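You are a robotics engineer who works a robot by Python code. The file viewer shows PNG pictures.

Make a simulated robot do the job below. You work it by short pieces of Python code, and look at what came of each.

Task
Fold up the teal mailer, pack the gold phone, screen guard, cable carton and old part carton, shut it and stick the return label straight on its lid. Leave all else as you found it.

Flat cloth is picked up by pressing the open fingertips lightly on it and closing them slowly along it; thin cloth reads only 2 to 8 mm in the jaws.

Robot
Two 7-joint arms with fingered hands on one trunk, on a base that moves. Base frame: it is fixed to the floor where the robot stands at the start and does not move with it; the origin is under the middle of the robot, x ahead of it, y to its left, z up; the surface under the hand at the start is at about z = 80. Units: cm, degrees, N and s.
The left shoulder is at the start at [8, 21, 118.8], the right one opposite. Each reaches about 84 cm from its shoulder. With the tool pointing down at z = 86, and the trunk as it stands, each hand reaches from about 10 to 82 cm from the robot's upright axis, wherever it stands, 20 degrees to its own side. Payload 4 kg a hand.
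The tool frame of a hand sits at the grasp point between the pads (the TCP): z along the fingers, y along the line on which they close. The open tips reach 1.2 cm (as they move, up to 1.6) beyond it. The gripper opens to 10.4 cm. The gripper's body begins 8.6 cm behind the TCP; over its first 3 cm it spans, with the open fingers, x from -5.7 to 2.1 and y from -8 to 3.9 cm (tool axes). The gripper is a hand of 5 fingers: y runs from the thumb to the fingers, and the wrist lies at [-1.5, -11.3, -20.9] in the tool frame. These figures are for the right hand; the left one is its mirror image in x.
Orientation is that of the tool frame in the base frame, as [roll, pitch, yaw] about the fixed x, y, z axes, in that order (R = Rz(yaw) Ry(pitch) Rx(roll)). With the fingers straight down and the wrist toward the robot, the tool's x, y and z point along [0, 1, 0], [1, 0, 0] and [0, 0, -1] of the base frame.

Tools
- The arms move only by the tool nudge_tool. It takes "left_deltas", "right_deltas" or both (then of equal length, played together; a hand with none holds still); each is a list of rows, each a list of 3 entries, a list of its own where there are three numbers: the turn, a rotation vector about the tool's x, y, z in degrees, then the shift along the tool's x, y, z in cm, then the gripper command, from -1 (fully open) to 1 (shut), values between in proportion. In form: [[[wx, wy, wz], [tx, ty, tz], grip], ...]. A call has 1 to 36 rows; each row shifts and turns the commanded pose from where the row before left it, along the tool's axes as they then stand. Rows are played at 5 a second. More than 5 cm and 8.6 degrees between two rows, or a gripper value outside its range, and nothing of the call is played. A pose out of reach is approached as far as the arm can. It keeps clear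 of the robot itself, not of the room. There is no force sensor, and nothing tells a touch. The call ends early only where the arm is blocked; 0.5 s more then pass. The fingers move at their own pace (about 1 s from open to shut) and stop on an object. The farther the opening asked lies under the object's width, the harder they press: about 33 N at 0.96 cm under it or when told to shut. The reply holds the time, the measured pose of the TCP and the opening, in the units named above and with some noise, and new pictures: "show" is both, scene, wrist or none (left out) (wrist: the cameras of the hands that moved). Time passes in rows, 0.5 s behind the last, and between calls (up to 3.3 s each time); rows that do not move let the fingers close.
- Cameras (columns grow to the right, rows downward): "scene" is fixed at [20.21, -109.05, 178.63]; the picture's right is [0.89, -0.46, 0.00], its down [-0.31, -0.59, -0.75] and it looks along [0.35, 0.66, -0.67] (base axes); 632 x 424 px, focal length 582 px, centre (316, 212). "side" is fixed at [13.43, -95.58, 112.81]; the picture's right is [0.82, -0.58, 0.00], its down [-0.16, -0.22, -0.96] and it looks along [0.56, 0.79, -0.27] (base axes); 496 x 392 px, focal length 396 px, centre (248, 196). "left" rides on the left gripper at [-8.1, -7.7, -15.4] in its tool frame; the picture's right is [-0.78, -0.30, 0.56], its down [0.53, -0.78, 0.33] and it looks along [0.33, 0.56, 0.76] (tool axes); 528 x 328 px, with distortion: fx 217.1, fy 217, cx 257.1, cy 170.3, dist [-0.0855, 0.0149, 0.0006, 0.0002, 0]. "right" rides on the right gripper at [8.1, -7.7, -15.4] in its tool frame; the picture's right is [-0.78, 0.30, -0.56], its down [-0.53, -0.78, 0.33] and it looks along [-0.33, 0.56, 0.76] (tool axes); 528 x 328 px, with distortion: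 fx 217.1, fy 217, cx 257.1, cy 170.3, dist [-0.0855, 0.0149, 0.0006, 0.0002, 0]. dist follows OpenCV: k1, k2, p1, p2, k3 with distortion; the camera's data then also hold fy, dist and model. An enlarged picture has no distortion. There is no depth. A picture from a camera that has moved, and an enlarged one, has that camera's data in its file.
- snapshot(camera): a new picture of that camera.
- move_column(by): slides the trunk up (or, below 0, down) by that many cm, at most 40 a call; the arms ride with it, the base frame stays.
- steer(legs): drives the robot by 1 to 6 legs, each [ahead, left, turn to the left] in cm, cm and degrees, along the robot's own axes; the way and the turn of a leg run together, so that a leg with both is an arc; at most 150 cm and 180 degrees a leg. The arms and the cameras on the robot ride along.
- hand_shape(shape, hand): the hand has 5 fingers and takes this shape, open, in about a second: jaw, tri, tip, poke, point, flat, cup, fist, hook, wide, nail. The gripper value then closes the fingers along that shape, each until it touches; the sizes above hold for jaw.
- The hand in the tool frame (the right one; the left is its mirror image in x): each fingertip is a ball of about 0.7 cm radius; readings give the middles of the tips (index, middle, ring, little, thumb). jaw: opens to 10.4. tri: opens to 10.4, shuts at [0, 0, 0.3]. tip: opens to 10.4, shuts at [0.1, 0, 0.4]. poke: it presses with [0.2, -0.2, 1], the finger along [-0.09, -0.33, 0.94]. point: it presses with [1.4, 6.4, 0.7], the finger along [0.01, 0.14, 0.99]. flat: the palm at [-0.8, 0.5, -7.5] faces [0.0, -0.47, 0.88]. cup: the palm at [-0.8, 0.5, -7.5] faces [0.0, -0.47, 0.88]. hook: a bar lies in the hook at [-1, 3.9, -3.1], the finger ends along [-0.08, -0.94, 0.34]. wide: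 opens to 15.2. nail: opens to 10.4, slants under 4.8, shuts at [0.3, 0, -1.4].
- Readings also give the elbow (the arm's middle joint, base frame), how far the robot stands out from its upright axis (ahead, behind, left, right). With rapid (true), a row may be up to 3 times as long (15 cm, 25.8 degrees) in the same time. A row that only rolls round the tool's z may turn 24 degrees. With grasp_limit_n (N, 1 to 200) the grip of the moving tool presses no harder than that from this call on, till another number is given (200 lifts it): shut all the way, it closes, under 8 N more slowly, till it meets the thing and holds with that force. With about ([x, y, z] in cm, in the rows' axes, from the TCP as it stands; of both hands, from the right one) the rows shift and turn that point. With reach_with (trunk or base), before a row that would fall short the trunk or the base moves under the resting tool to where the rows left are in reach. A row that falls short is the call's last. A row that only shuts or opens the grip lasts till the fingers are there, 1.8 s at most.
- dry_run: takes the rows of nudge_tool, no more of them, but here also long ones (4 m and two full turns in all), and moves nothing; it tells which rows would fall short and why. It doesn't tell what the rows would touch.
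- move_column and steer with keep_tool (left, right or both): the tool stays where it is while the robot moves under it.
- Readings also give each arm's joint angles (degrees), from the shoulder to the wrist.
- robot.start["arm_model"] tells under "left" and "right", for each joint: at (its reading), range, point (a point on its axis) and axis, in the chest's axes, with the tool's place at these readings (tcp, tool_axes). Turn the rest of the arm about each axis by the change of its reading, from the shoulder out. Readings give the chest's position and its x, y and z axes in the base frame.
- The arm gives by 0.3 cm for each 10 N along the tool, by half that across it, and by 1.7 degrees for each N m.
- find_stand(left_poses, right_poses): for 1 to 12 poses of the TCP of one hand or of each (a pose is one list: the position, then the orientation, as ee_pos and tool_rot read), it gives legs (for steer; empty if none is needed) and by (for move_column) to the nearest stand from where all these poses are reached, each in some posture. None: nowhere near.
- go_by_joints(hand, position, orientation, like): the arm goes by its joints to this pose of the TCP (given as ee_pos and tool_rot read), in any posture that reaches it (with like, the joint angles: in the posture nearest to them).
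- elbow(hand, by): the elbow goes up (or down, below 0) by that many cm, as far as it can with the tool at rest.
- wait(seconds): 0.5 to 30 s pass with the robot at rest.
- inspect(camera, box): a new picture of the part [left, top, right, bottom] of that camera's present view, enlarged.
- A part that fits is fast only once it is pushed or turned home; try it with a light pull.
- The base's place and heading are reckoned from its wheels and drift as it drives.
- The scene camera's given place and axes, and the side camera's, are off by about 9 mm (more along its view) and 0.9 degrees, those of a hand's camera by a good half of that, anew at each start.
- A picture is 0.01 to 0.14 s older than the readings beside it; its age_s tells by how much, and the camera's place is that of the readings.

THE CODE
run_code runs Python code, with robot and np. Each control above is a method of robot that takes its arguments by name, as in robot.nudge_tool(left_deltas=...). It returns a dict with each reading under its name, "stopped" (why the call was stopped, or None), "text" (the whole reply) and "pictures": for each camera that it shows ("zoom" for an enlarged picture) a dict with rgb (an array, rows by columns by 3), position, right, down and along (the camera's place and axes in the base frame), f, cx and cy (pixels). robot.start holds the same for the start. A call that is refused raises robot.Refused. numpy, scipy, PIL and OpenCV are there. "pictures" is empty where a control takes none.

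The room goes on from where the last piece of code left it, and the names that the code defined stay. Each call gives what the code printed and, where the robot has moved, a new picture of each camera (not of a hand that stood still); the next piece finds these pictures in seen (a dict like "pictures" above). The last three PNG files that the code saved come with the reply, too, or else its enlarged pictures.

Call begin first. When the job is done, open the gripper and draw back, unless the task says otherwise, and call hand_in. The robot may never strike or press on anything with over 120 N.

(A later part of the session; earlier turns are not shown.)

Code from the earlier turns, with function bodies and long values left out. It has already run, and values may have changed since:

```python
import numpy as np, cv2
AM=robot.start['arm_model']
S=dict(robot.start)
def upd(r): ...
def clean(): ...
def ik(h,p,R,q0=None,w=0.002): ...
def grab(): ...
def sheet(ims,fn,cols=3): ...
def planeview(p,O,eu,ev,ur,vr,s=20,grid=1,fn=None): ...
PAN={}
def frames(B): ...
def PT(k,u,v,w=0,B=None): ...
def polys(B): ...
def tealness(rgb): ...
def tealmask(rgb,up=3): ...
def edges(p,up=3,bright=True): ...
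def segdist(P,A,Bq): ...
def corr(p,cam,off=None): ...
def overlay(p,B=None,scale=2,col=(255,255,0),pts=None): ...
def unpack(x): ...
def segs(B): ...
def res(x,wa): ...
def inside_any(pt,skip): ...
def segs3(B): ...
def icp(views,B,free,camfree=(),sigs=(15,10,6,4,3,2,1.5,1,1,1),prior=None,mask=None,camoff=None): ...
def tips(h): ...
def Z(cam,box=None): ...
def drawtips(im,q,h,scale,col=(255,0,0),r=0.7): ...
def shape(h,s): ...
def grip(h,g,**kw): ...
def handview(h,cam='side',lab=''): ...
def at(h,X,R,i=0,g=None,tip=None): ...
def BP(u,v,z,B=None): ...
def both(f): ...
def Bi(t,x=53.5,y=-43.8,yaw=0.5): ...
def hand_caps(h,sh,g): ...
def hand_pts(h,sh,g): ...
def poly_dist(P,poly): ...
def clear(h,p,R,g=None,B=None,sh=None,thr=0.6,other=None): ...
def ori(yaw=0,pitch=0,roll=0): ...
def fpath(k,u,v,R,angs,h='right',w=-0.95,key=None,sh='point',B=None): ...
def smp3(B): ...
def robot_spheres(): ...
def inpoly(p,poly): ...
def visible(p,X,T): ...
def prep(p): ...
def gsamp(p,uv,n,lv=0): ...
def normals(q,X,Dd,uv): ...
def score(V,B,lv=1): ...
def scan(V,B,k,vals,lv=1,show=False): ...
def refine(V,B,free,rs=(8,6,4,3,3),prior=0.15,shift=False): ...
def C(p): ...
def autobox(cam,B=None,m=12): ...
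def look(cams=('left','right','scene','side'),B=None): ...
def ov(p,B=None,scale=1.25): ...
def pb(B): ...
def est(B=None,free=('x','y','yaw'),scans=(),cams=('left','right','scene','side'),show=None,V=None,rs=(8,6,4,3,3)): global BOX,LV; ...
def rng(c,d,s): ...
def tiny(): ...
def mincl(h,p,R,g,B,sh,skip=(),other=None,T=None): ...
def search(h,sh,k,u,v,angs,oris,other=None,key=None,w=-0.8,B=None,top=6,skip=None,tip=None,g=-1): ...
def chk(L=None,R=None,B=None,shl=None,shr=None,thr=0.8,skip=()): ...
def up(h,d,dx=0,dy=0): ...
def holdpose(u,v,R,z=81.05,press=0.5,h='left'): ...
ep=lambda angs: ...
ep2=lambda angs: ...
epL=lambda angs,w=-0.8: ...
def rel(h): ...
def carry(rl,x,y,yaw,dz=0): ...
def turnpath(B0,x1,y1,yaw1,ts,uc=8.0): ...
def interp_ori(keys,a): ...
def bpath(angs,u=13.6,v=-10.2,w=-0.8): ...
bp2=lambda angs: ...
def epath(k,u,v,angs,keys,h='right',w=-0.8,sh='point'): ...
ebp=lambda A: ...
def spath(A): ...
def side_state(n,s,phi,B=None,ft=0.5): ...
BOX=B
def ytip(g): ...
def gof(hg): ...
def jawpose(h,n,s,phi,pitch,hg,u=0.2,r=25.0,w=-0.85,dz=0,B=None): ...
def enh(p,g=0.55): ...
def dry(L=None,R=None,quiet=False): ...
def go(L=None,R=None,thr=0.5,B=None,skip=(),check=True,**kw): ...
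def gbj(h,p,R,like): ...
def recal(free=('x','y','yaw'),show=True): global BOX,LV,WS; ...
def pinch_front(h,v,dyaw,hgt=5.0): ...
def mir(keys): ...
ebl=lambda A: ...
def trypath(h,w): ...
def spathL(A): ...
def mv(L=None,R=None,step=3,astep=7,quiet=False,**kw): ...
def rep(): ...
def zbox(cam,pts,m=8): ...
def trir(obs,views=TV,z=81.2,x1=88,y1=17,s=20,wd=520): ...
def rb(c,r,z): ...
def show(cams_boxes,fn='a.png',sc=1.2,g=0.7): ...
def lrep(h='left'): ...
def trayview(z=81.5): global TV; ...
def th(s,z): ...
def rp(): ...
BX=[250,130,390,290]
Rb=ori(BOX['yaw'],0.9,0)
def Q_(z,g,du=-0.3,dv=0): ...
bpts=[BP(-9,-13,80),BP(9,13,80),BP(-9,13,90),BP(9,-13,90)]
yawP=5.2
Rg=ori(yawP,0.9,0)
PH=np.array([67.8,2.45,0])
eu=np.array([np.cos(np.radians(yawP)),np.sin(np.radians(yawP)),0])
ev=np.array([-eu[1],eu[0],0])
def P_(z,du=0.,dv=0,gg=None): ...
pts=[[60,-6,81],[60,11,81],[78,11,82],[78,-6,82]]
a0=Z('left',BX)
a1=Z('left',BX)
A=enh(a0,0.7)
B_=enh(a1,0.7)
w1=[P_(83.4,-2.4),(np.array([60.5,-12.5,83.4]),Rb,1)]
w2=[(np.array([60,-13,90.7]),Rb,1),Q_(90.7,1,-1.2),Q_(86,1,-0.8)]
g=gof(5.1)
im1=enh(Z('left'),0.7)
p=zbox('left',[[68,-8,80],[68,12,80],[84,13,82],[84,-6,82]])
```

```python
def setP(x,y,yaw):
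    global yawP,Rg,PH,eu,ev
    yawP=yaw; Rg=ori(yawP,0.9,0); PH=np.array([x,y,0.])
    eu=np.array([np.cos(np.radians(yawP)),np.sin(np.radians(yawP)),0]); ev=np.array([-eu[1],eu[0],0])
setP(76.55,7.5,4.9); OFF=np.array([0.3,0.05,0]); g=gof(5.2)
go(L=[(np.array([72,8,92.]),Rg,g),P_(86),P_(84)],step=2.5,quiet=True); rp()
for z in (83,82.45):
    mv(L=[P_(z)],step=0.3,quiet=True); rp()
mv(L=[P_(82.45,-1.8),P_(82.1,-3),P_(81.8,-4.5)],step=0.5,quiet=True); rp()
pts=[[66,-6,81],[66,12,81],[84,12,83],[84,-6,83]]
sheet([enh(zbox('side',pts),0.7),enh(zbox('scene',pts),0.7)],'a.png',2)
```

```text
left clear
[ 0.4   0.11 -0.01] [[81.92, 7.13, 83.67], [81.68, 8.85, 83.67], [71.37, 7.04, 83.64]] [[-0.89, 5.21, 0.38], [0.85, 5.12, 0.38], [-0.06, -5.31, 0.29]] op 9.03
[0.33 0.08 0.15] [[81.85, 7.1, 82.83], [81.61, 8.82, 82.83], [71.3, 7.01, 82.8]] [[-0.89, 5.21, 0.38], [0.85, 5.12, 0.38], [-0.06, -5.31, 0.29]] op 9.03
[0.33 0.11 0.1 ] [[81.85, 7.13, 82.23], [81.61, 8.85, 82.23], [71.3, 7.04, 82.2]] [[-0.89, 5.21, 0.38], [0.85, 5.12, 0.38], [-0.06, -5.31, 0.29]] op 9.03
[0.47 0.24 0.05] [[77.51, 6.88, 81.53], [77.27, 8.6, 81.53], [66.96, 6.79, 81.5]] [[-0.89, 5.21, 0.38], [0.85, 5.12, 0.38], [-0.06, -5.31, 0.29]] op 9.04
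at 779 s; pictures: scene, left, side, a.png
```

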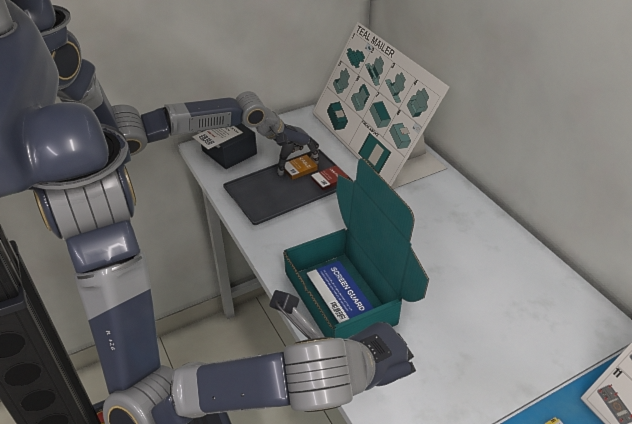

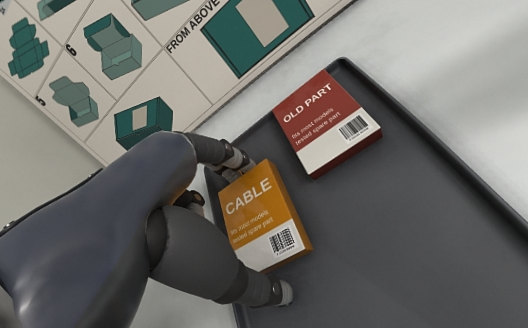

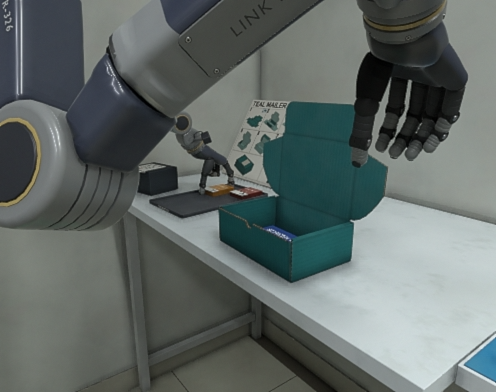

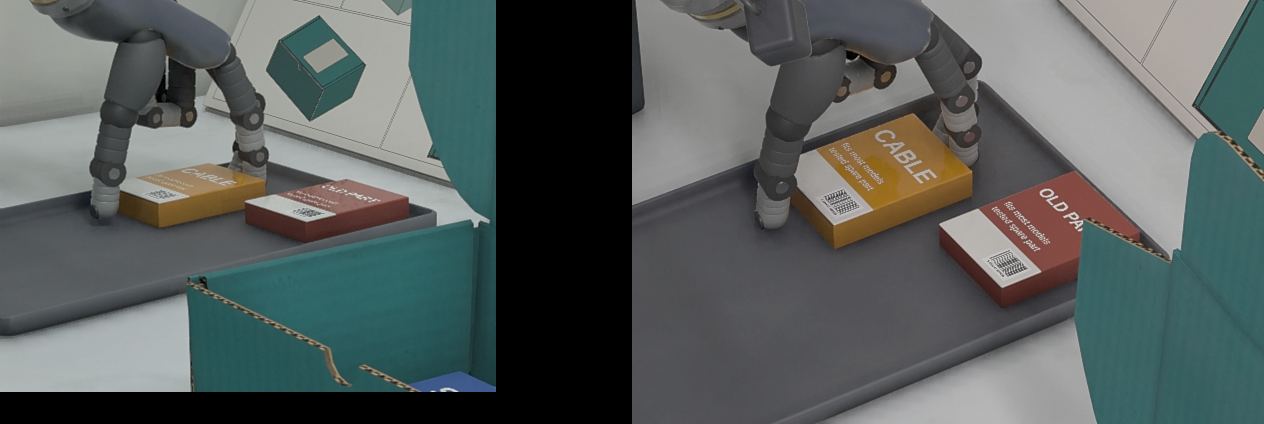

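```python
mv(L=[P_(81.7,-4.1)],step=0.25,quiet=True); rp()
grip('left',1,grasp_limit_n=8); g=1; rp()
mv(L=[P_(83.0,-4.1)],step=0.4,quiet=True); rp()
assert S['left_opening']>7.6
w2=[P_(86,-5),(np.array([60,-13,91.]),Rb,1),Q_(91,1,-1.2,-3.3),Q_(86.5,1,-0.7,-3.3)]
chk(L=w2+[Q_(83.4,gof(5.05),-0.5,-3.3)]); assert dry(L=w2,quiet=True)
mv(L=w2,step=1.8,quiet=True); rp()
mv(L=[Q_(84.1,1,-0.5,-3.3)],step=0.7,quiet=True); rp()
sheet([enh(zbox('scene',bpts),0.7),enh(Z('left'),0.7)],'a.png',2)
```

```text
[ 0.4   0.08 -0.05] [[77.83, 6.75, 81.33], [77.59, 8.47, 81.33], [67.28, 6.66, 81.3]] [[-0.89, 5.21, 0.38], [0.85, 5.12, 0.38], [-0.06, -5.31, 0.29]] op 9.04
[ 0.38  0.06 -0.06] [[76.99, 6.66, 81.3], [76.88, 8.41, 81.23], [67.86, 6.73, 81.26]] [[-0.89, 4.38, 0.39], [0.87, 4.43, 0.46], [-0.02, -4.7, 0.32]] op 7.86
[0.39 0.22 0.  ] [[77.0, 6.82, 82.66], [76.89, 8.57, 82.59], [67.87, 6.89, 82.62]] [[-0.89, 4.38, 0.39], [0.87, 4.43, 0.46], [-0.02, -4.7, 0.32]] op 7.8
left clear
[0.39 0.11 0.16] [[65.86, -41.05, 86.3], [66.01, -39.31, 86.28], [56.74, -40.3, 86.28]] [[-0.82, 4.41, 0.42], [0.92, 4.57, 0.43], [-0.02, -4.7, 0.32]] op 7.8
[0.38 0.19 0.15] [[66.07, -41.0, 83.94], [66.18, -39.36, 83.97], [57.02, -40.11, 83.85]] [[-0.85, 4.43, 0.37], [0.79, 4.55, 0.33], [0.09, -4.61, 0.34]] op 7.68
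at 792 s; pictures: scene, left, side, a.png
```

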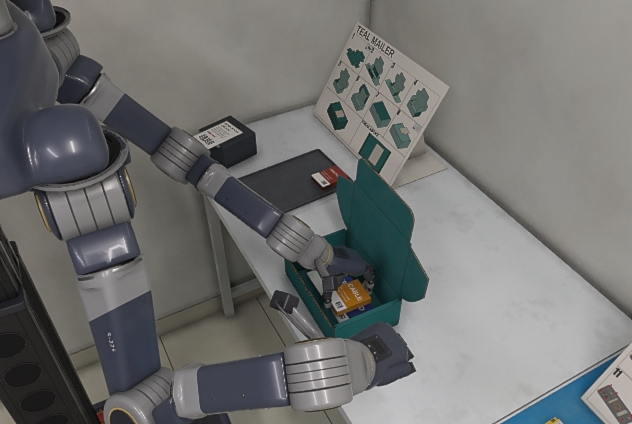

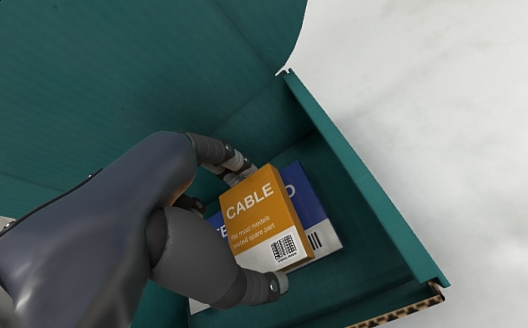

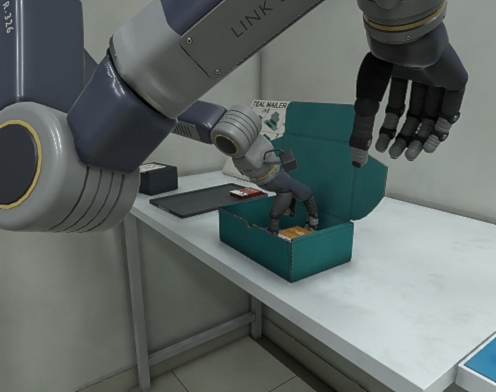

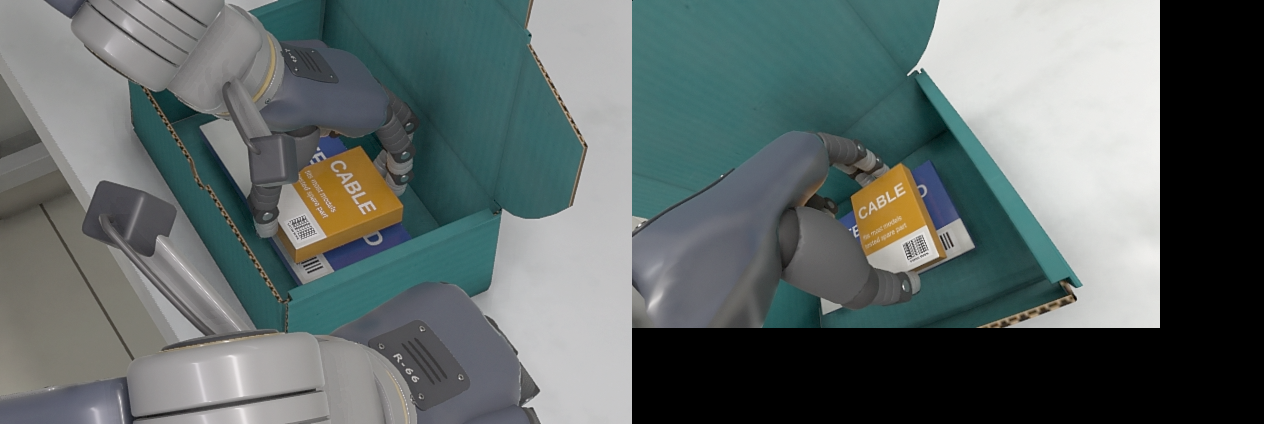

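```python
mv(L=[Q_(83.25,1,-0.5,-3.3)],step=0.25,quiet=True); rp()
g=gof(5.1); grip('left',g); rp()
mv(L=[Q_(85.5,g,-0.6,-3.3)],step=0.5,quiet=True); rp()
mv(L=[Q_(94,g,-1.5,-3.3)],step=2,quiet=True); rp()
im1=enh(Z('left'),0.7)
setP(77.85,-0.55,5.2); OFF=np.array([0.35,0.1,0]); g=gof(5.3)
go(L=[(np.array([58,-25,95.]),Rb,g),(np.array([60,-8,94.]),Rb,g),(np.array([72,-2,91.]),Rg,g),P_(86),P_(84)],step=3,quiet=True); rp()
for z in (83,82.35):
    mv(L=[P_(z)],step=0.3,quiet=True); rp()
mv(L=[P_(82.3,-1.5),P_(82.0,-2.5),P_(81.75,-4.5)],step=0.4,quiet=True); rp()
sheet([im1,enh(zbox('side',pts),0.7),enh(zbox('scene',pts),0.7)],'a.png',3)
```

```text
[0.36 0.11 0.08] [[65.97, -41.01, 83.04], [65.94, -39.33, 83.01], [57.07, -40.27, 82.91]] [[-0.78, 4.35, 0.35], [0.9, 4.33, 0.37], [0.01, -4.54, 0.36]] op 7.69
[0.4  0.26 0.  ] [[66.71, -40.99, 82.94], [66.71, -39.13, 82.85], [56.45, -40.16, 82.88]] [[-0.91, 5.05, 0.38], [0.95, 5.06, 0.46], [-0.03, -5.2, 0.31]] op 8.78
[0.38 0.1  0.06] [[66.59, -41.15, 85.25], [66.59, -39.29, 85.16], [56.33, -40.32, 85.19]] [[-0.91, 5.05, 0.38], [0.95, 5.06, 0.46], [-0.03, -5.2, 0.31]] op 8.8
[0.43 0.11 0.06] [[65.74, -41.12, 93.76], [65.74, -39.26, 93.67], [55.49, -40.33, 93.68]] [[-0.91, 5.05, 0.38], [0.95, 5.06, 0.46], [-0.03, -5.2, 0.31]] op 8.8
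left clear
[ 0.49  0.15 -0.12] [[83.33, -0.88, 83.53], [83.14, 0.87, 83.59], [72.64, -0.91, 83.49]] [[-0.86, 5.28, 0.43], [0.9, 5.25, 0.37], [0.08, -5.37, 0.31]] op 9.17
[0.41 0.09 0.08] [[83.25, -0.94, 82.73], [83.06, 0.81, 82.79], [72.56, -0.97, 82.69]] [[-0.86, 5.28, 0.43], [0.9, 5.25, 0.37], [0.08, -5.37, 0.31]] op 9.17
[ 0.42 -0.03  0.11] [[83.26, -1.06, 82.11], [83.07, 0.69, 82.17], [72.57, -1.09, 82.07]] [[-0.86, 5.28, 0.43], [0.9, 5.25, 0.37], [0.08, -5.37, 0.31]] op 9.17
[0.47 0.11 0.08] [[78.83, -1.33, 81.48], [78.71, 0.39, 81.51], [68.14, -1.36, 81.44]] [[-0.86, 5.28, 0.43], [0.86, 5.31, 0.4], [0.08, -5.37, 0.31]] op 9.18
at 808 s; pictures: scene, left, side, a.png
```

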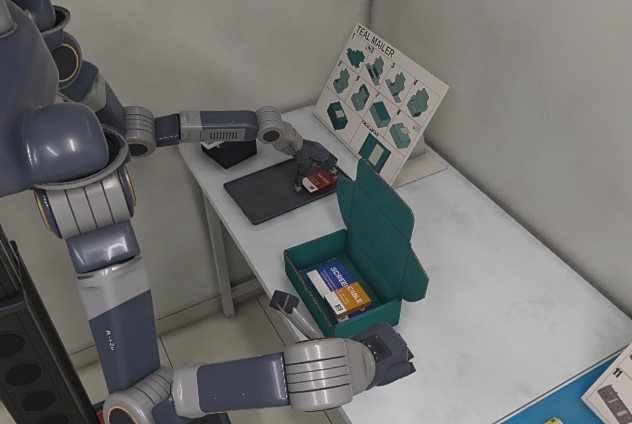

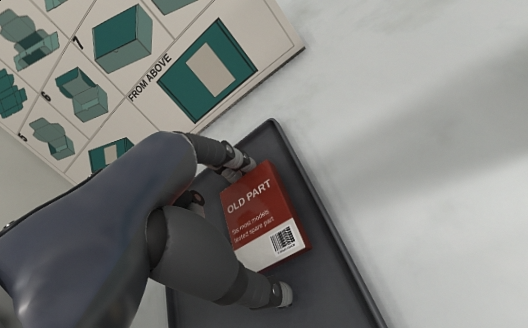

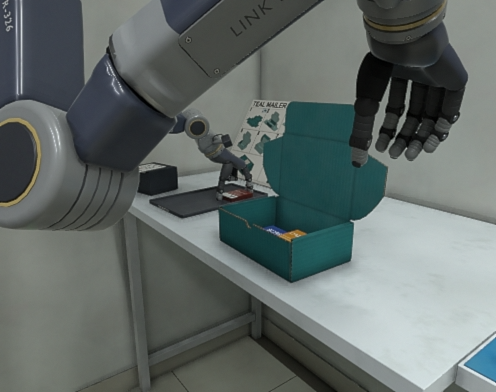

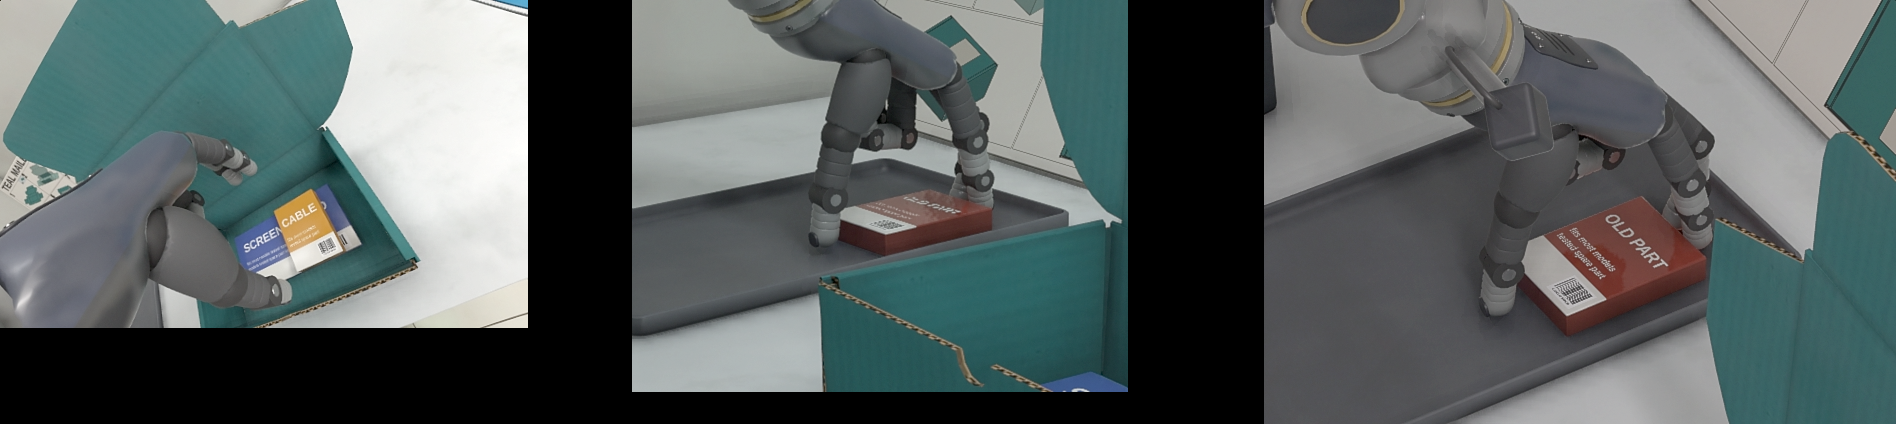

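```python
mv(L=[P_(81.6,-4.0)],step=0.25,quiet=True); rp()
grip('left',1,grasp_limit_n=8); g=1; rp()
mv(L=[P_(83.0,-4.0)],step=0.4,quiet=True); rp()
assert S['left_opening']>7.5
w2=[P_(86,-6),(np.array([60,-11,91.]),Rb,1),Q_(91,1,-1.2,3.3),Q_(86.5,1,-0.7,3.3)]
chk(L=w2+[Q_(83.3,gof(5.05),-0.5,3.3)]); assert dry(L=w2,quiet=True)
mv(L=w2,step=1.8,quiet=True); rp()
mv(L=[Q_(84.1,1,-0.5,3.3)],step=0.7,quiet=True); rp()
sheet([enh(zbox('scene',bpts),0.7),enh(Z('left'),0.7)],'a.png',2)
```

```text
[0.54 0.1  0.12] [[79.4, -1.29, 81.36], [79.28, 0.43, 81.4], [68.71, -1.32, 81.34]] [[-0.86, 5.28, 0.43], [0.86, 5.31, 0.4], [0.08, -5.37, 0.31]] op 9.18
[0.57 0.1  0.11] [[78.9, -1.41, 81.29], [78.6, 0.39, 81.41], [69.66, -1.32, 81.31]] [[-0.93, 4.74, 0.49], [0.89, 4.6, 0.37], [-0.01, -4.45, 0.33]] op 7.95
[ 0.52  0.14 -0.06] [[78.7, -1.3, 82.66], [78.55, 0.43, 82.64], [69.66, -1.27, 82.63]] [[-0.85, 4.6, 0.35], [0.89, 4.6, 0.37], [0.0, -4.4, 0.24]] op 7.52
left clear
[0.51 0.01 0.21] [[66.17, -34.54, 86.43], [66.07, -32.81, 86.39], [57.01, -33.95, 86.33]] [[-0.85, 4.6, 0.35], [0.89, 4.52, 0.39], [-0.14, -4.56, 0.31]] op 7.55
[0.45 0.06 0.02] [[66.32, -34.49, 83.84], [66.21, -32.75, 83.8], [57.15, -33.9, 83.74]] [[-0.85, 4.6, 0.35], [0.89, 4.52, 0.39], [-0.14, -4.56, 0.31]] op 7.55
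at 819 s; pictures: scene, left, side, a.png
```

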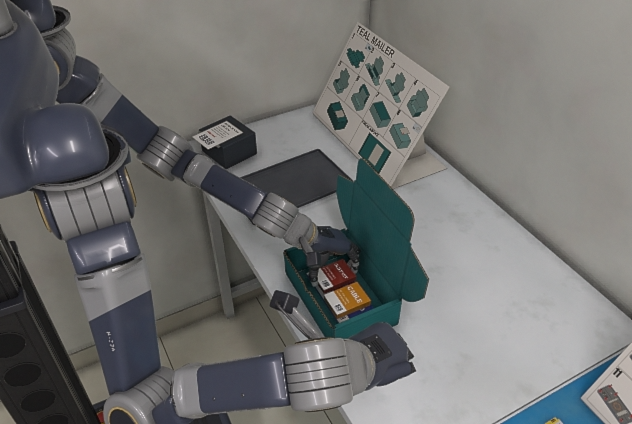

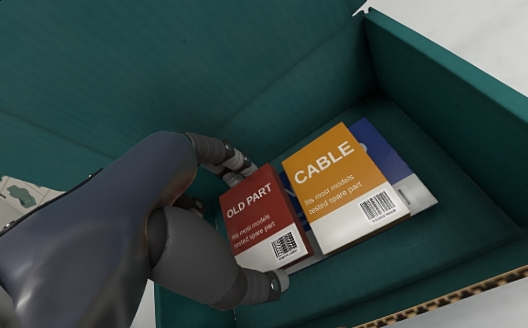

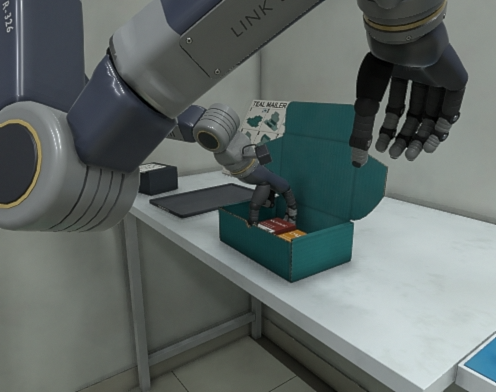

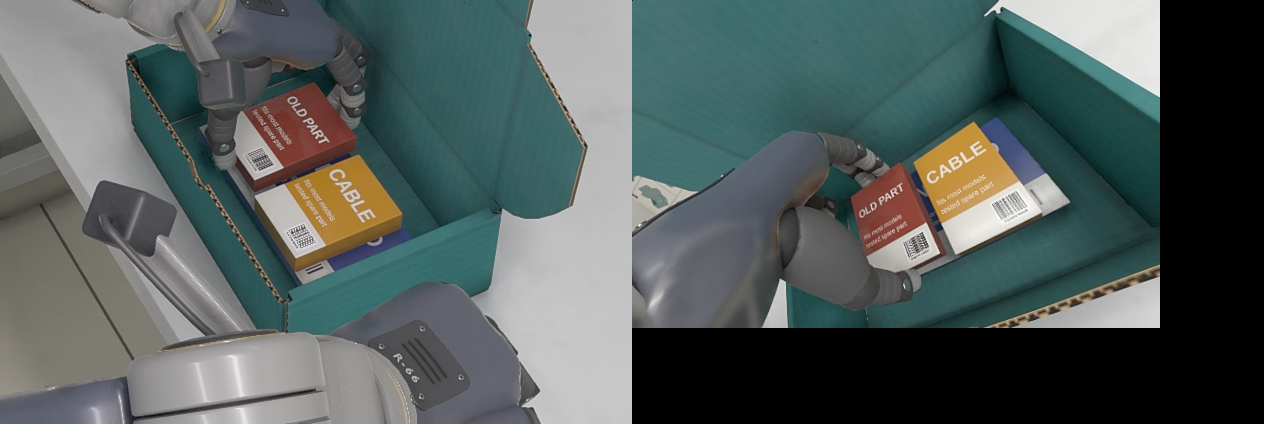

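```python
mv(L=[Q_(83.35,1,-0.5,3.3)],step=0.25,quiet=True); rp()
g=gof(5.1); grip('left',g); rp()
mv(L=[Q_(85.5,g,-0.6,3.3)],step=0.5,quiet=True); rp()
mv(L=[Q_(94,g,-1.5,3.3)],step=2,quiet=True,grasp_limit_n=200); rp()
im1=enh(Z('left'),0.7)
go(L=[(np.array([56,-15,98.]),Rb,g),(np.array([56,5,100.]),ori(0,20,0),g)],step=4)
sheet([im1,enh(zbox('scene',bpts),0.7)],'a.png',2)
ims=[cv2.resize(enh(Z('scene',b),0.9),None,fx=1.3,fy=1.3,interpolation=cv2.INTER_CUBIC) for b in ([310,15,455,135],[310,75,440,190])]
sheet(ims,'b.png',2)
```

```text
[0.5  0.25 0.16] [[66.37, -34.3, 83.23], [66.35, -32.56, 83.15], [57.25, -33.55, 83.14]] [[-0.85, 4.6, 0.35], [0.89, 4.61, 0.43], [0.02, -4.51, 0.3]] op 7.47
[0.52 0.19 0.11] [[66.85, -34.41, 83.13], [66.84, -32.58, 83.18], [56.5, -33.47, 83.0]] [[-0.91, 5.06, 0.41], [0.92, 5.08, 0.36], [0.18, -5.27, 0.38]] op 8.65
[ 0.47 -0.03  0.2 ] [[66.7, -34.63, 85.37], [66.69, -32.8, 85.42], [56.35, -33.69, 85.24]] [[-0.91, 5.06, 0.41], [0.92, 5.08, 0.36], [0.18, -5.27, 0.38]] op 8.65
[0.58 0.1  0.03] [[65.91, -34.51, 93.7], [65.9, -32.68, 93.75], [55.56, -33.55, 93.57]] [[-0.91, 5.06, 0.41], [0.92, 5.08, 0.36], [0.18, -5.27, 0.38]] op 8.65
left clear
left tri [56.35  5.06 99.98] [160.1   0.   90.3] op 8.65 err [ 0.35  0.06 -0.02] [-0.   0.1  0.3] q [ 63  -8 -34 122  24 -66 -31] elb [ 15  -8 101]
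right jaw [ 48.22 -68.12 105.97] [174.9 -15.  101.4] op 4.04 err [ 0.22 -0.12 -0.03] [0.  0.1 0.1] q [  89   36  -35   97   68 -103  -31] elb [ 18 -62 106]
at 828 s; pictures: scene, left, side, a.png, b.png
```

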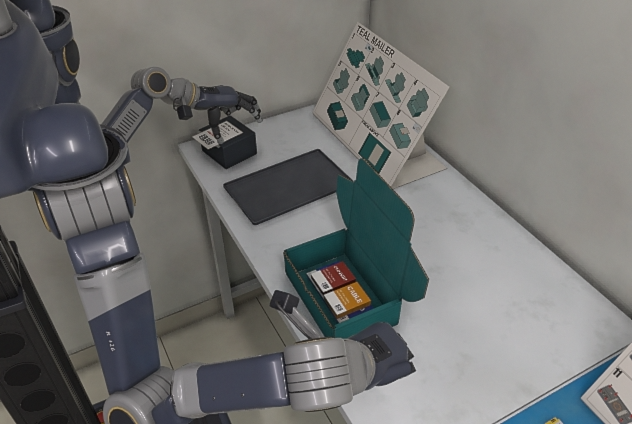

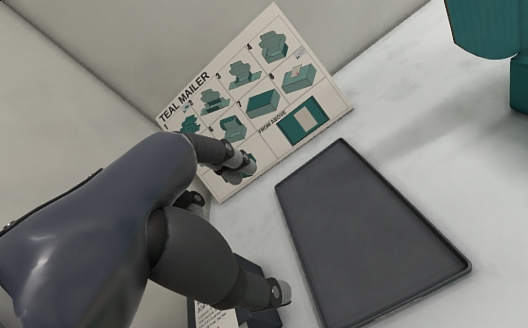

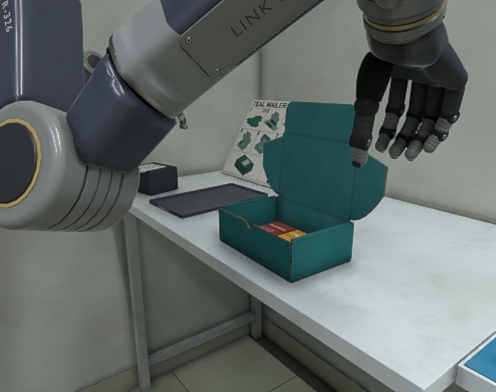

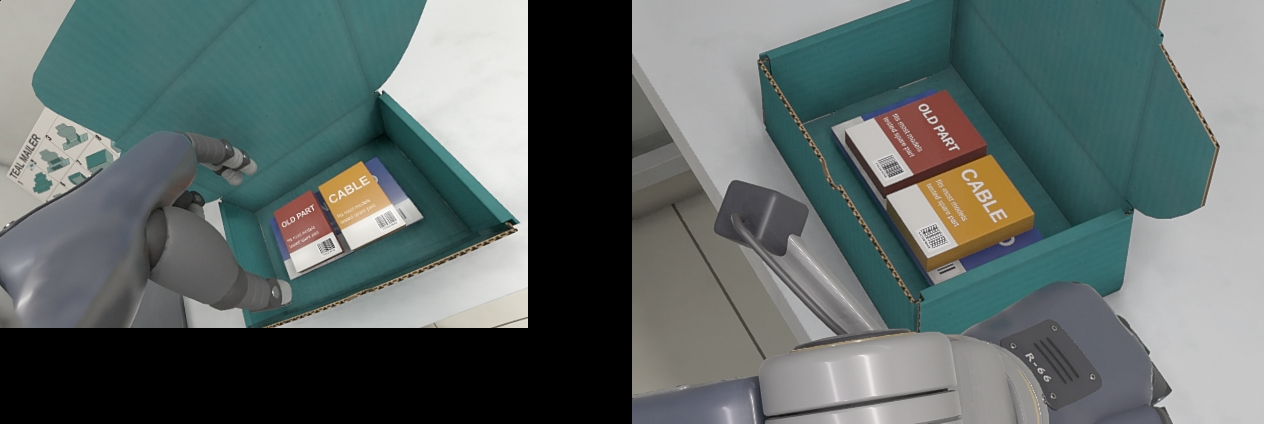

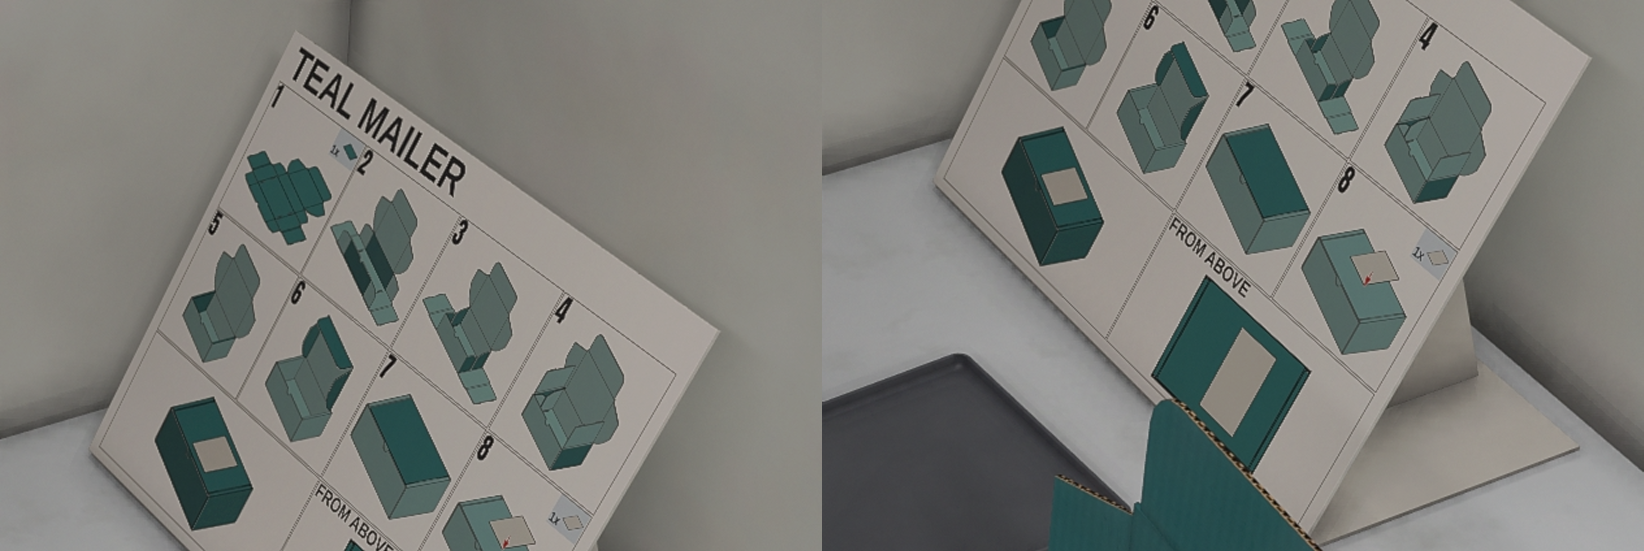

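```python
tiny()
```

```text
at 828 s; pictures: a.png
```

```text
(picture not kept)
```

```python
for k in PAN: print(k,[np.round(x,2).tolist() if not isinstance(x,(str,type(None))) else x for x in PAN[k]])
B=est(free=('x','y','yaw','F','B','lid'),cams=('scene','side'),show=('scene','side'))
```

```text
base [None, None, None, [[-7.6, -11.7], [7.6, -11.7], [7.6, 11.7], [-7.6, 11.7]]]
F ['base', [-7.6, 0.0], [-1, 0], [[-7.6, -11.4], [-7.6, 11.4], [-15.2, 11.4], [-15.2, 1.1], [-14.65, 0.95], [-14.25, 0.55], [-14.1, 0.0], [-14.25, -0.55], [-14.65, -0.95], [-15.2, -1.1], [-15.2, -11.4]]]
B ['base', [7.6, 0.0], [1, 0], [[7.6, -11.4], [15.2, -11.4], [15.2, 11.4], [7.6, 11.4]]]
lid ['B', [15.2, 0.0], [1, 0], [[15.2, -10.7], [30.0, -10.7], [30.0, 10.7], [15.2, 10.7]]]
tuck ['lid', [30, 0], [1, 0], [[30.0, 10.15], [34.85, 10.15], [35.69, 9.98], [36.41, 9.51], [36.88, 8.79], [37.05, 7.95], [37.05, -7.95], [36.88, -8.79], [36.41, -9.51], [35.69, -9.98], [34.85, -10.15], [30.0, -10.15]]]
eFL ['F', [0.0, 11.4], [0, 1], [[-7.85, 11.4], [-7.85, 18.1], [-8.3, 18.5], [-13.35, 18.5], [-14.65, 16.0], [-15.0, 11.4]]]
eBL ['B', [0.0, 11.4], [0, 1], [[7.85, 11.4], [7.85, 18.1], [8.3, 18.5], [13.35, 18.5], [14.65, 16.0], [15.0, 11.4]]]
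SL ['base', [0.0, 11.7], [0, 1], [[-7.65, 11.7], [7.65, 11.7], [7.65, 19.2], [-7.65, 19.2]]]
TL ['SL', [0.0, 19.2], [0, 1], [[-7.25, 19.2], [7.25, 19.2], [7.25, 19.85], [-7.25, 19.85]]]
IL ['TL', [0.0, 19.85], [0, 1], [[-7.25, 19.85], [7.25, 19.85], [7.0, 27.4], [5.4, 27.4], [5.2, 27.75], [2.7, 27.75], [2.5, 27.4], [-2.5, 27.4], [-2.7, 27.75], [-5.2, 27.75], [-5.4, 27.4], [-7.0, 27.4]]]
DL ['lid', [0.0, 10.7], [0, 1], [[15.4, 10.7], [15.75, 12.3], [16.8, 13.7], [18.8, 15.5], [21.5, 17.3], [26.8, 17.3], [29.2, 10.7]]]
eFR ['F', [0.0, -11.4], [0, -1], [[-7.85, -11.4], [-7.85, -18.1], [-8.3, -18.5], [-13.35, -18.5], [-14.65, -16.0], [-15.0, -11.4]]]
eBR ['B', [0.0, -11.4], [0, -1], [[7.85, -11.4], [7.85, -18.1], [8.3, -18.5], [13.35, -18.5], [14.65, -16.0], [15.0, -11.4]]]
SR ['base', [0.0, -11.7], [0, -1], [[-7.65, -11.7], [7.65, -11.7], [7.65, -19.2], [-7.65, -19.2]]]
TR ['SR', [0.0, -19.2], [0, -1], [[-7.25, -19.2], [7.25, -19.2], [7.25, -19.85], [-7.25, -19.85]]]
IR ['TR', [0.0, -19.85], [0, -1], [[-7.25, -19.85], [7.25, -19.85], [7.0, -27.4], [5.4, -27.4], [5.2, -27.75], [2.7, -27.75], [2.5, -27.4], [-2.5, -27.4], [-2.7, -27.75], [-5.2, -27.75], [-5.4, -27.4], [-7.0, -27.4]]]
DR ['lid', [0.0, -10.7], [0, -1], [[15.4, -10.7], [15.75, -12.3], [16.8, -13.7], [18.8, -15.5], [21.5, -17.3], [26.8, -17.3], [29.2, -10.7]]]
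{'x': 61.53, 'y': -37.03, 'z': 80.2, 'yaw': 0.3, 'F': 89.2, 'B': 88.4, 'lid': -2.0, 'eFL': 90, 'eBL': 90, 'SL': 90, 'TL': 90.0, 'IL': 90.0, 'eFR': 90, 'eBR': 90, 'SR': 90, 'TR': 90, 'IR': 90}
at 828 s; pictures: a.png
```

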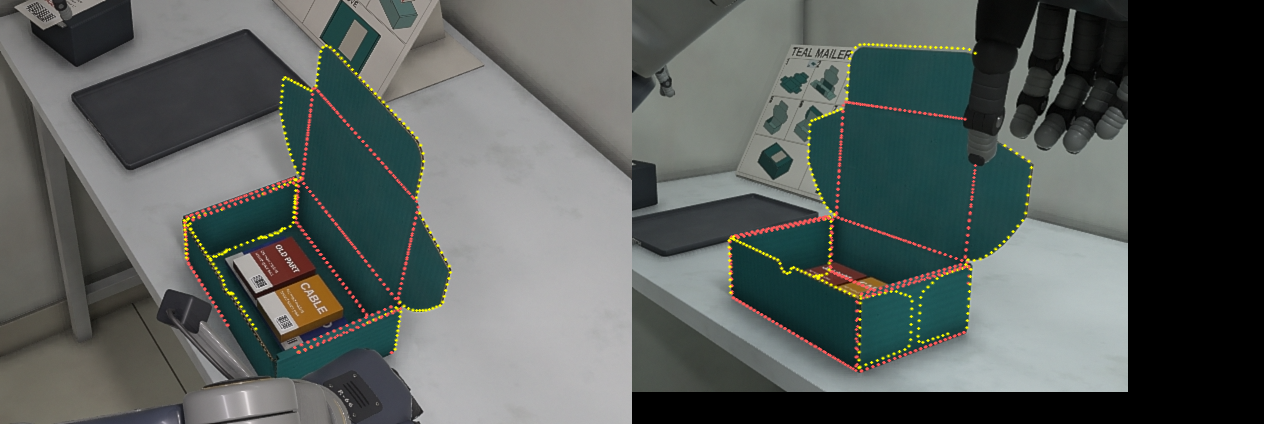

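```python
def holder(h,v=6,u=31.8,roll=30,B=None):
    B=B or BOX; s=1 if h=='left' else -1
    lean=B['B']+B['lid']+B['tuck']-90
    R=ori(B['yaw'],lean,-s*roll)
    return PT('tuck',u,s*v,0,B)-R@np.array([0,0,0.3]),R
hp,hR=holder('left')
print(hp,clear('left',hp,hR,0.9,sh='tri',thr=0.8))
print(trypath('left',[(hp+[0,6,8],hR,0.3),(hp,hR,0.3)]))
oris=[(y,p,r) for y in (-20,0,20,40,60,80) for p in (-20,0,20,40) for r in (-20,0,20,40)]
for angs in ([-3,15,30],[45,60,75],[90,105],[120,135]):
    print(angs); search('right','point','DR',25.5,-15.5,angs,oris,other=(hp,hR,0.9,'tri'),top=8)
tiny()
```

```text
[ 70.25 -30.91 104.31] {'m2:lid': 0.5, 'i2:tuck': -0.1, 'm1:tuck': 0.3, 'i1:tuck': 0.3, 'm2:tuck': -0.1, 'r1:tuck': -0.5, 't2:tuck': 0.3, 'r2:tuck': -0.4}
every row is in reach
[-3, 15, 30]
((1.8, 't2:DR', -3), (80, -20, 40))
((1.7, 't2:DR', -3), (80, 40, 40))
((1.6, 'i0:DR', -3), (-20, 40, 0))
((1.6, 'i0:DR', -3), (0, 40, -20))
((1.5, 'i0:DR', 15), (80, -20, 20))
((1.5, 't2:DR', -3), (80, 0, 40))
((1.5, 't2:DR', -3), (80, 20, 40))
((1.4, 't2:DR', -3), (60, -20, 40))
[45, 60, 75]
((3.2, 'i0:DR', 45), (80, 40, 40))
((2.7, 'i0:DR', 75), (80, 20, 40))
((2.6, 't2:DR', 45), (60, 40, 40))
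((2.6, 'i0:DR', 45), (80, 40, 20))
((2.4, 't2:DR', 45), (60, 20, 40))
((2.3, 't2:DR', 45), (60, 0, 40))
((2.3, 'i0:DR', 45), (80, 20, 20))
((2.0, 't2:DR', 45), (40, 40, 40))
[90, 105]
((3.3, 'i0:DR', 90), (40, 40, 40))
((3.2, 'i0:DR', 90), (60, 40, 20))
((3.0, 'i0:DR', 105), (60, 40, 40))
((3.0, 'i0:DR', 90), (80, 40, 0))
((2.9, 'i0:DR', 105), (40, 20, 40))
((2.8, 't2:DR', 90), (20, 40, 40))
((2.8, 'i0:DR', 90), (40, 40, 20))
((2.8, 'i0:DR', 90), (80, 40, -20))
[120, 135]
((3.2, 'i2:lid', 135), (20, 40, 40))
((3.1, 't2:DR', 120), (0, 40, 40))
((3.1, 'i0:DR', 120), (20, 40, 20))
((3.0, 't2:DR', 120), (0, 20, 40))
((3.0, 'i0:DR', 120), (40, 40, 0))
((3.0, 'i0:DR', 135), (40, 40, 20))
((3.0, 'i0:DR', 120), (60, 40, -20))
((3.0, 'i0:DR', 135), (60, 40, 0))
at 828 s; pictures: scene, side, a.png
```

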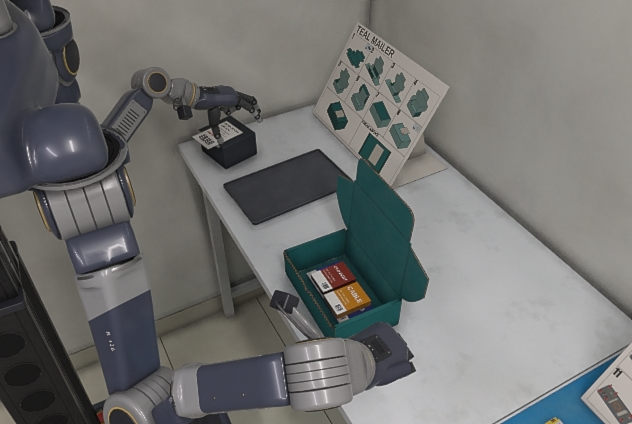

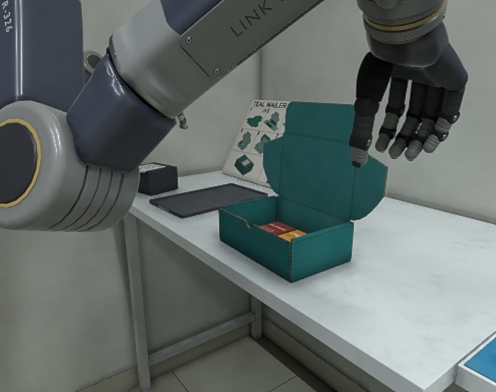

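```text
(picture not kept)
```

```python
for v,u,roll in ((6,32,30),(6.5,32.5,30),(5,32.5,15)):
    hp,hR=holder('left',v,u,roll); print(hp.round(1),clear('left',hp,hR,0.93,sh='jaw',thr=0.8))
hp,hR=holder('left',5.5,32.3,25)
def evalkeys(h,k,u,v,keys,angs,other,sh='point'):
    for a,w in zip(angs,epath(k,u,v,angs,keys,h=h,sh=sh)):
        print(a,w[0].round(1),clear(h,w[0],w[1],-1,dict(BOX,**{k:a}),sh,thr=1.2,other=other),ik(h,w[0],w[1])[0].round(0))
KR={0:(5,0,50),30:(10,5,48),60:(15,15,45),90:(15,25,40),135:(15,30,35)}
evalkeys('right','DR',25.2,-15.6,KR,[-10,0,15,30,45,60,75,90,105,120,135],(hp,hR,0.93,'jaw'))
print(ik('left',hp,hR))
print(AM['right']['range'])
tiny()
```

```text
[ 70.3 -30.9 104.5] {'m2:lid': 0.7, 'l2:lid': 0.6, 'r2:lid': 0.2, 'i2:tuck': -0.2, 'm1:tuck': 0.2, 'i1:tuck': 0.2, 'm2:tuck': -0.2, 'l1:tuck': 0.7, 'r1:tuck': 0.2, 't2:tuck': 0.2, 'l2:tuck': -0.0, 'r2:tuck': -0.2}
[ 70.3 -30.4 105. ] {'r2:lid': 0.7, 'i2:tuck': -0.2, 'm1:tuck': 0.2, 'i1:tuck': 0.2, 'm2:tuck': -0.2, 'r1:tuck': 0.2, 't2:tuck': 0.2, 'l2:tuck': 0.4, 'r2:tuck': -0.2}
[ 70.3 -32.  105. ] {'i2:tuck': -0.2, 'm1:tuck': 0.2, 'i1:tuck': 0.2, 'm2:tuck': -0.2, 'l1:tuck': 0.2, 'r1:tuck': 0.2, 't2:tuck': 0.2, 'l2:tuck': -0.2, 'r2:tuck': -0.2}
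-10 [ 65.9 -53.8  96.6] {'i2:DR': -0.8, 'i1:DR': -0.9, 'i0:DR': 0.5} [ 55.  37. -35.  60.  79. -79. -18.]
0 [ 65.1 -54.   96.7] {'i2:DR': -0.7, 'i1:DR': -0.9, 'i0:DR': 0.5} [ 57.  36. -36.  62.  79. -79. -18.]
15 [ 63.9 -54.3  96.5] {'i2:DR': -0.4, 'i1:DR': -0.5, 't2:DR': 0.9, 'i0:DR': 0.6} [ 59.  36. -36.  62.  80. -81. -22.]
30 [ 62.8 -54.3  96.4] {'i2:DR': -0.2, 'i1:DR': -0.2, 't2:DR': 0.9, 'i0:DR': 1.0} [ 60.  34. -36.  63.  81. -83. -26.]
45 [ 61.9 -53.9  96. ] {'i2:DR': -0.2, 'i1:DR': 0.1, 't2:DR': 1.2} [ 62.  32. -36.  64.  83. -83. -33.]
60 [ 61.2 -53.2  95.6] {'i2:DR': -0.2, 'i1:DR': 0.3} [ 63.  30. -36.  65.  85. -83. -40.]
75 [ 60.8 -52.1  95.2] {'i2:DR': -0.1, 'i1:DR': 0.5} [ 65.  25. -37.  69.  85. -81. -45.]
90 [ 60.6 -50.8  94.8] {'i2:DR': -0.2, 'i1:DR': 0.7} [ 67.  21. -38.  72.  86. -79. -50.]
105 [ 60.6 -49.6  94.7] {'i2:DR': -0.1, 'i1:DR': 0.8} [ 68.  18. -40.  75.  85. -77. -52.]
120 [ 61.  -48.3  94.6] {'i2:DR': -0.2, 'i1:DR': 0.9} [ 69.  16. -41.  77.  84. -74. -53.]
135 [ 61.7 -47.2  94.5] {'i2:DR': -0.1, 'i1:DR': 0.9} [ 68.  14. -42.  78.  84. -71. -55.]
(array([ -6.8 ,  46.49, -29.47,  76.54,  17.75, -76.58,  47.53]), np.float64(0.001730538990222906))
[[-107.0, 107.0], [-66.0, 124.0], [-147.0, 147.0], [2.0, 147.0], [-164.0, 164.0], [-115.0, 115.0], [-172.0, 172.0]]
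at 828 s; pictures: a.png
```

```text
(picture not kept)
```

```python
KR={0:(42,0,45),30:(32,5,45),60:(22,15,45),90:(15,25,40),135:(15,30,35)}
evalkeys('right','DR',25.2,-15.6,KR,[-15,0,15,30,45,60,90,135],(hp,hR,0.93,'jaw'))
shape('left','jaw')
zt=hR[:,2]
gh=gof(2.2)
go(L=[(np.array([60,-8,110.]),ori(0,5,-15),gh),(hp-10*zt,hR,gh),(hp-6.5*zt,hR,gh)],step=3.5)
print(tips('left').round(2))
q=[PT('tuck',30,-10),PT('tuck',37,10)+[0,0,6],PT('tuck',28,14)]
sheet([enh(zbox('scene',q),0.7),enh(zbox('side',q),0.7),enh(Z('left'),0.7)],'a.png',3)
```

```text
-15 [ 68.4 -56.7  96.7] {'i2:DR': -0.3, 'i1:DR': -0.4, 't2:DR': 0.8, 'i0:DR': 0.6} [ 32.  70. -29.   2.  77. -97. -62.]
0 [ 67.2 -57.1  96.8] {'i2:DR': -0.1, 'i1:DR': -0.2, 't2:DR': 0.8, 'i0:DR': 1.0} [ 33.  70. -29.   2.  77. -99. -62.]
15 [ 65.6 -56.8  96.6] {'i2:DR': -0.2, 'i1:DR': -0.0, 't2:DR': 0.9} [ 38.  64. -28.  11.  79. -98. -58.]
30 [ 64.  -56.2  96.4] {'i2:DR': -0.2, 'i1:DR': 0.1, 't2:DR': 1.2} [ 46.  53. -31.  32.  83. -96. -49.]
45 [ 62.7 -55.1  96. ] {'i2:DR': -0.2, 'i1:DR': 0.3} [ 52.  44. -32.  45.  85. -93. -46.]
60 [ 61.6 -53.8  95.6] {'i2:DR': -0.2, 'i1:DR': 0.5} [ 58.  36. -34.  56.  87. -89. -45.]
90 [ 60.6 -50.8  94.8] {'i2:DR': -0.2, 'i1:DR': 0.7} [ 67.  21. -38.  72.  86. -79. -50.]
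135 [ 61.7 -47.2  94.5] {'i2:DR': -0.1, 'i1:DR': 0.9} [ 68.  14. -42.  78.  84. -71. -55.]
left clear
left jaw [ 71.26 -28.41 110.72] [-175.8   24.9   92.1] op 2.93 err [0.62 0.27 0.02] [0.  0.2 0. ] q [  3  56 -39  79  30 -82  51] elb [ 43  -1 113]
right jaw [ 48.2 -68.1 106. ] [174.9 -14.9 101.4] op 4.04 err [ 0.2 -0.1  0. ] [-0.1  0.1  0.1] q [  89   36  -35   97   68 -103  -31] elb [ 18 -62 106]
[[ 73.39 -29.19 110.44]
 [ 73.38 -27.6  109.76]
 [ 73.37 -25.97 109.44]
 [ 73.74 -23.91 109.84]
 [ 68.93 -28.52 110.66]]
at 832 s; pictures: scene, left, side, a.png
```

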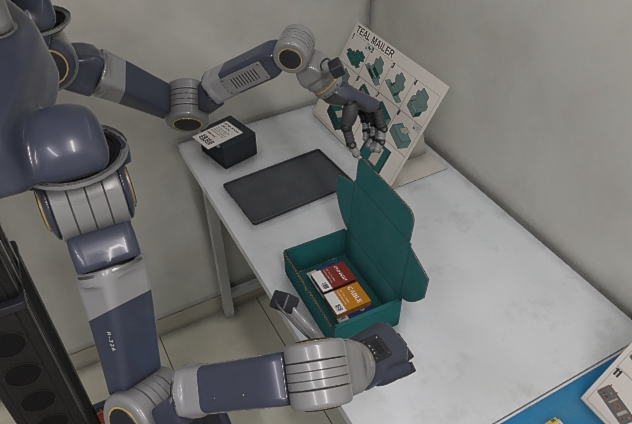

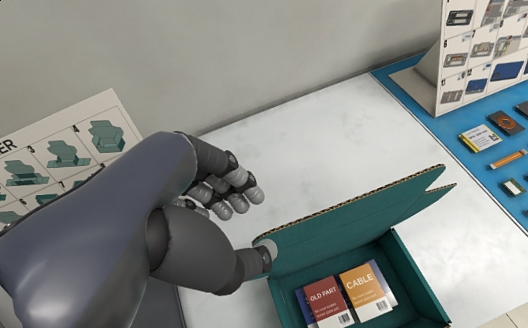

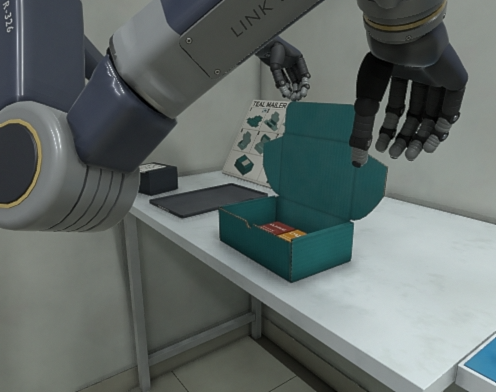

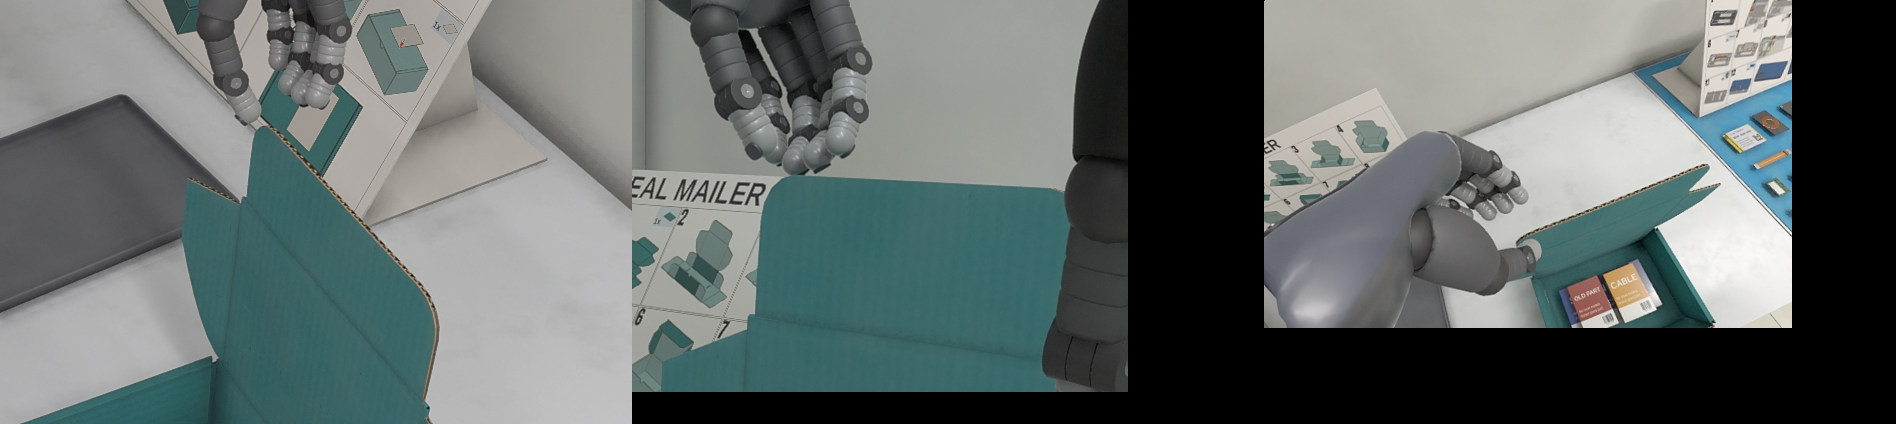

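```python
oL=np.array([0.55,0.2,0])
mv(L=[(hp-oL-3*zt,hR,gh),(hp-oL,hR,gh)],step=1.5,quiet=True); rp()
grip('left',1,grasp_limit_n=10); upd(robot.wait(seconds=0.5)); rp()
shape('right','point')
KR={0:(25,0,42),30:(24,5,43),60:(20,15,43),90:(15,25,40),135:(15,30,35)}
w=epath('DR',25.2,-15.6,[-25,-10,0,15,30,45,60,75,90,105,120,135],KR,h='right')
pre=(w[0][0]+[-1,-7,3],w[0][1])
print(trypath('right',[(np.array([58,-68,104.]),w[0][1]),pre]+w))
go(R=[(np.array([58,-68,104.]),w[0][1]),pre,w[0]],step=3)
B=est(free=('x','y','yaw','lid','tuck'),cams=('scene','side'),show=('scene','side'))
```

```text
[0.61 0.12 0.01] [[72.47, -32.29, 104.55], [72.46, -30.7, 103.87], [68.01, -31.62, 104.77]] [[-0.66, 2.14, 0.46], [1.07, 2.18, 0.4], [0.0, -2.32, 0.24]] op 2.93
[ 0.53  0.21 -0.01] [[70.77, -32.02, 104.67], [70.68, -30.61, 103.97], [69.32, -31.54, 104.65]] [[-0.5, 0.51, 0.35], [1.07, 0.48, 0.39], [-0.01, -0.93, 0.25]] op 0.02
every row is in reach
right {'t2:DR': (-0.0, '15/16')}
left jaw [ 70.3  -31.42 104.8 ] [-175.9   25.1   92. ] op 0.03 err [ 0.57  0.21 -0.02] [-0.2  0.1 -0. ] q [  0  50 -43  77  24 -74  54] elb [ 41  -2 111]
right point [ 68.21 -54.99  96.58] [179.9 -42.2 115.2] op 9.57 err [ 0.24  0.14 -0.12] [0.2 0.  0.1] q [ 44  56 -36  34  84 -87 -39] elb [ 35 -63 113]
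{'x': 61.26, 'y': -37.14, 'z': 80.2, 'yaw': 2.1, 'F': 89.2, 'B': 88.4, 'lid': -2.7, 'tuck': 0.8, 'eFL': 90, 'eBL': 90, 'SL': 90, 'TL': 90.0, 'IL': 90.0, 'eFR': 90, 'eBR': 90, 'SR': 90, 'TR': 90, 'IR': 90}
at 842 s; pictures: scene, right, left, side, a.png
```

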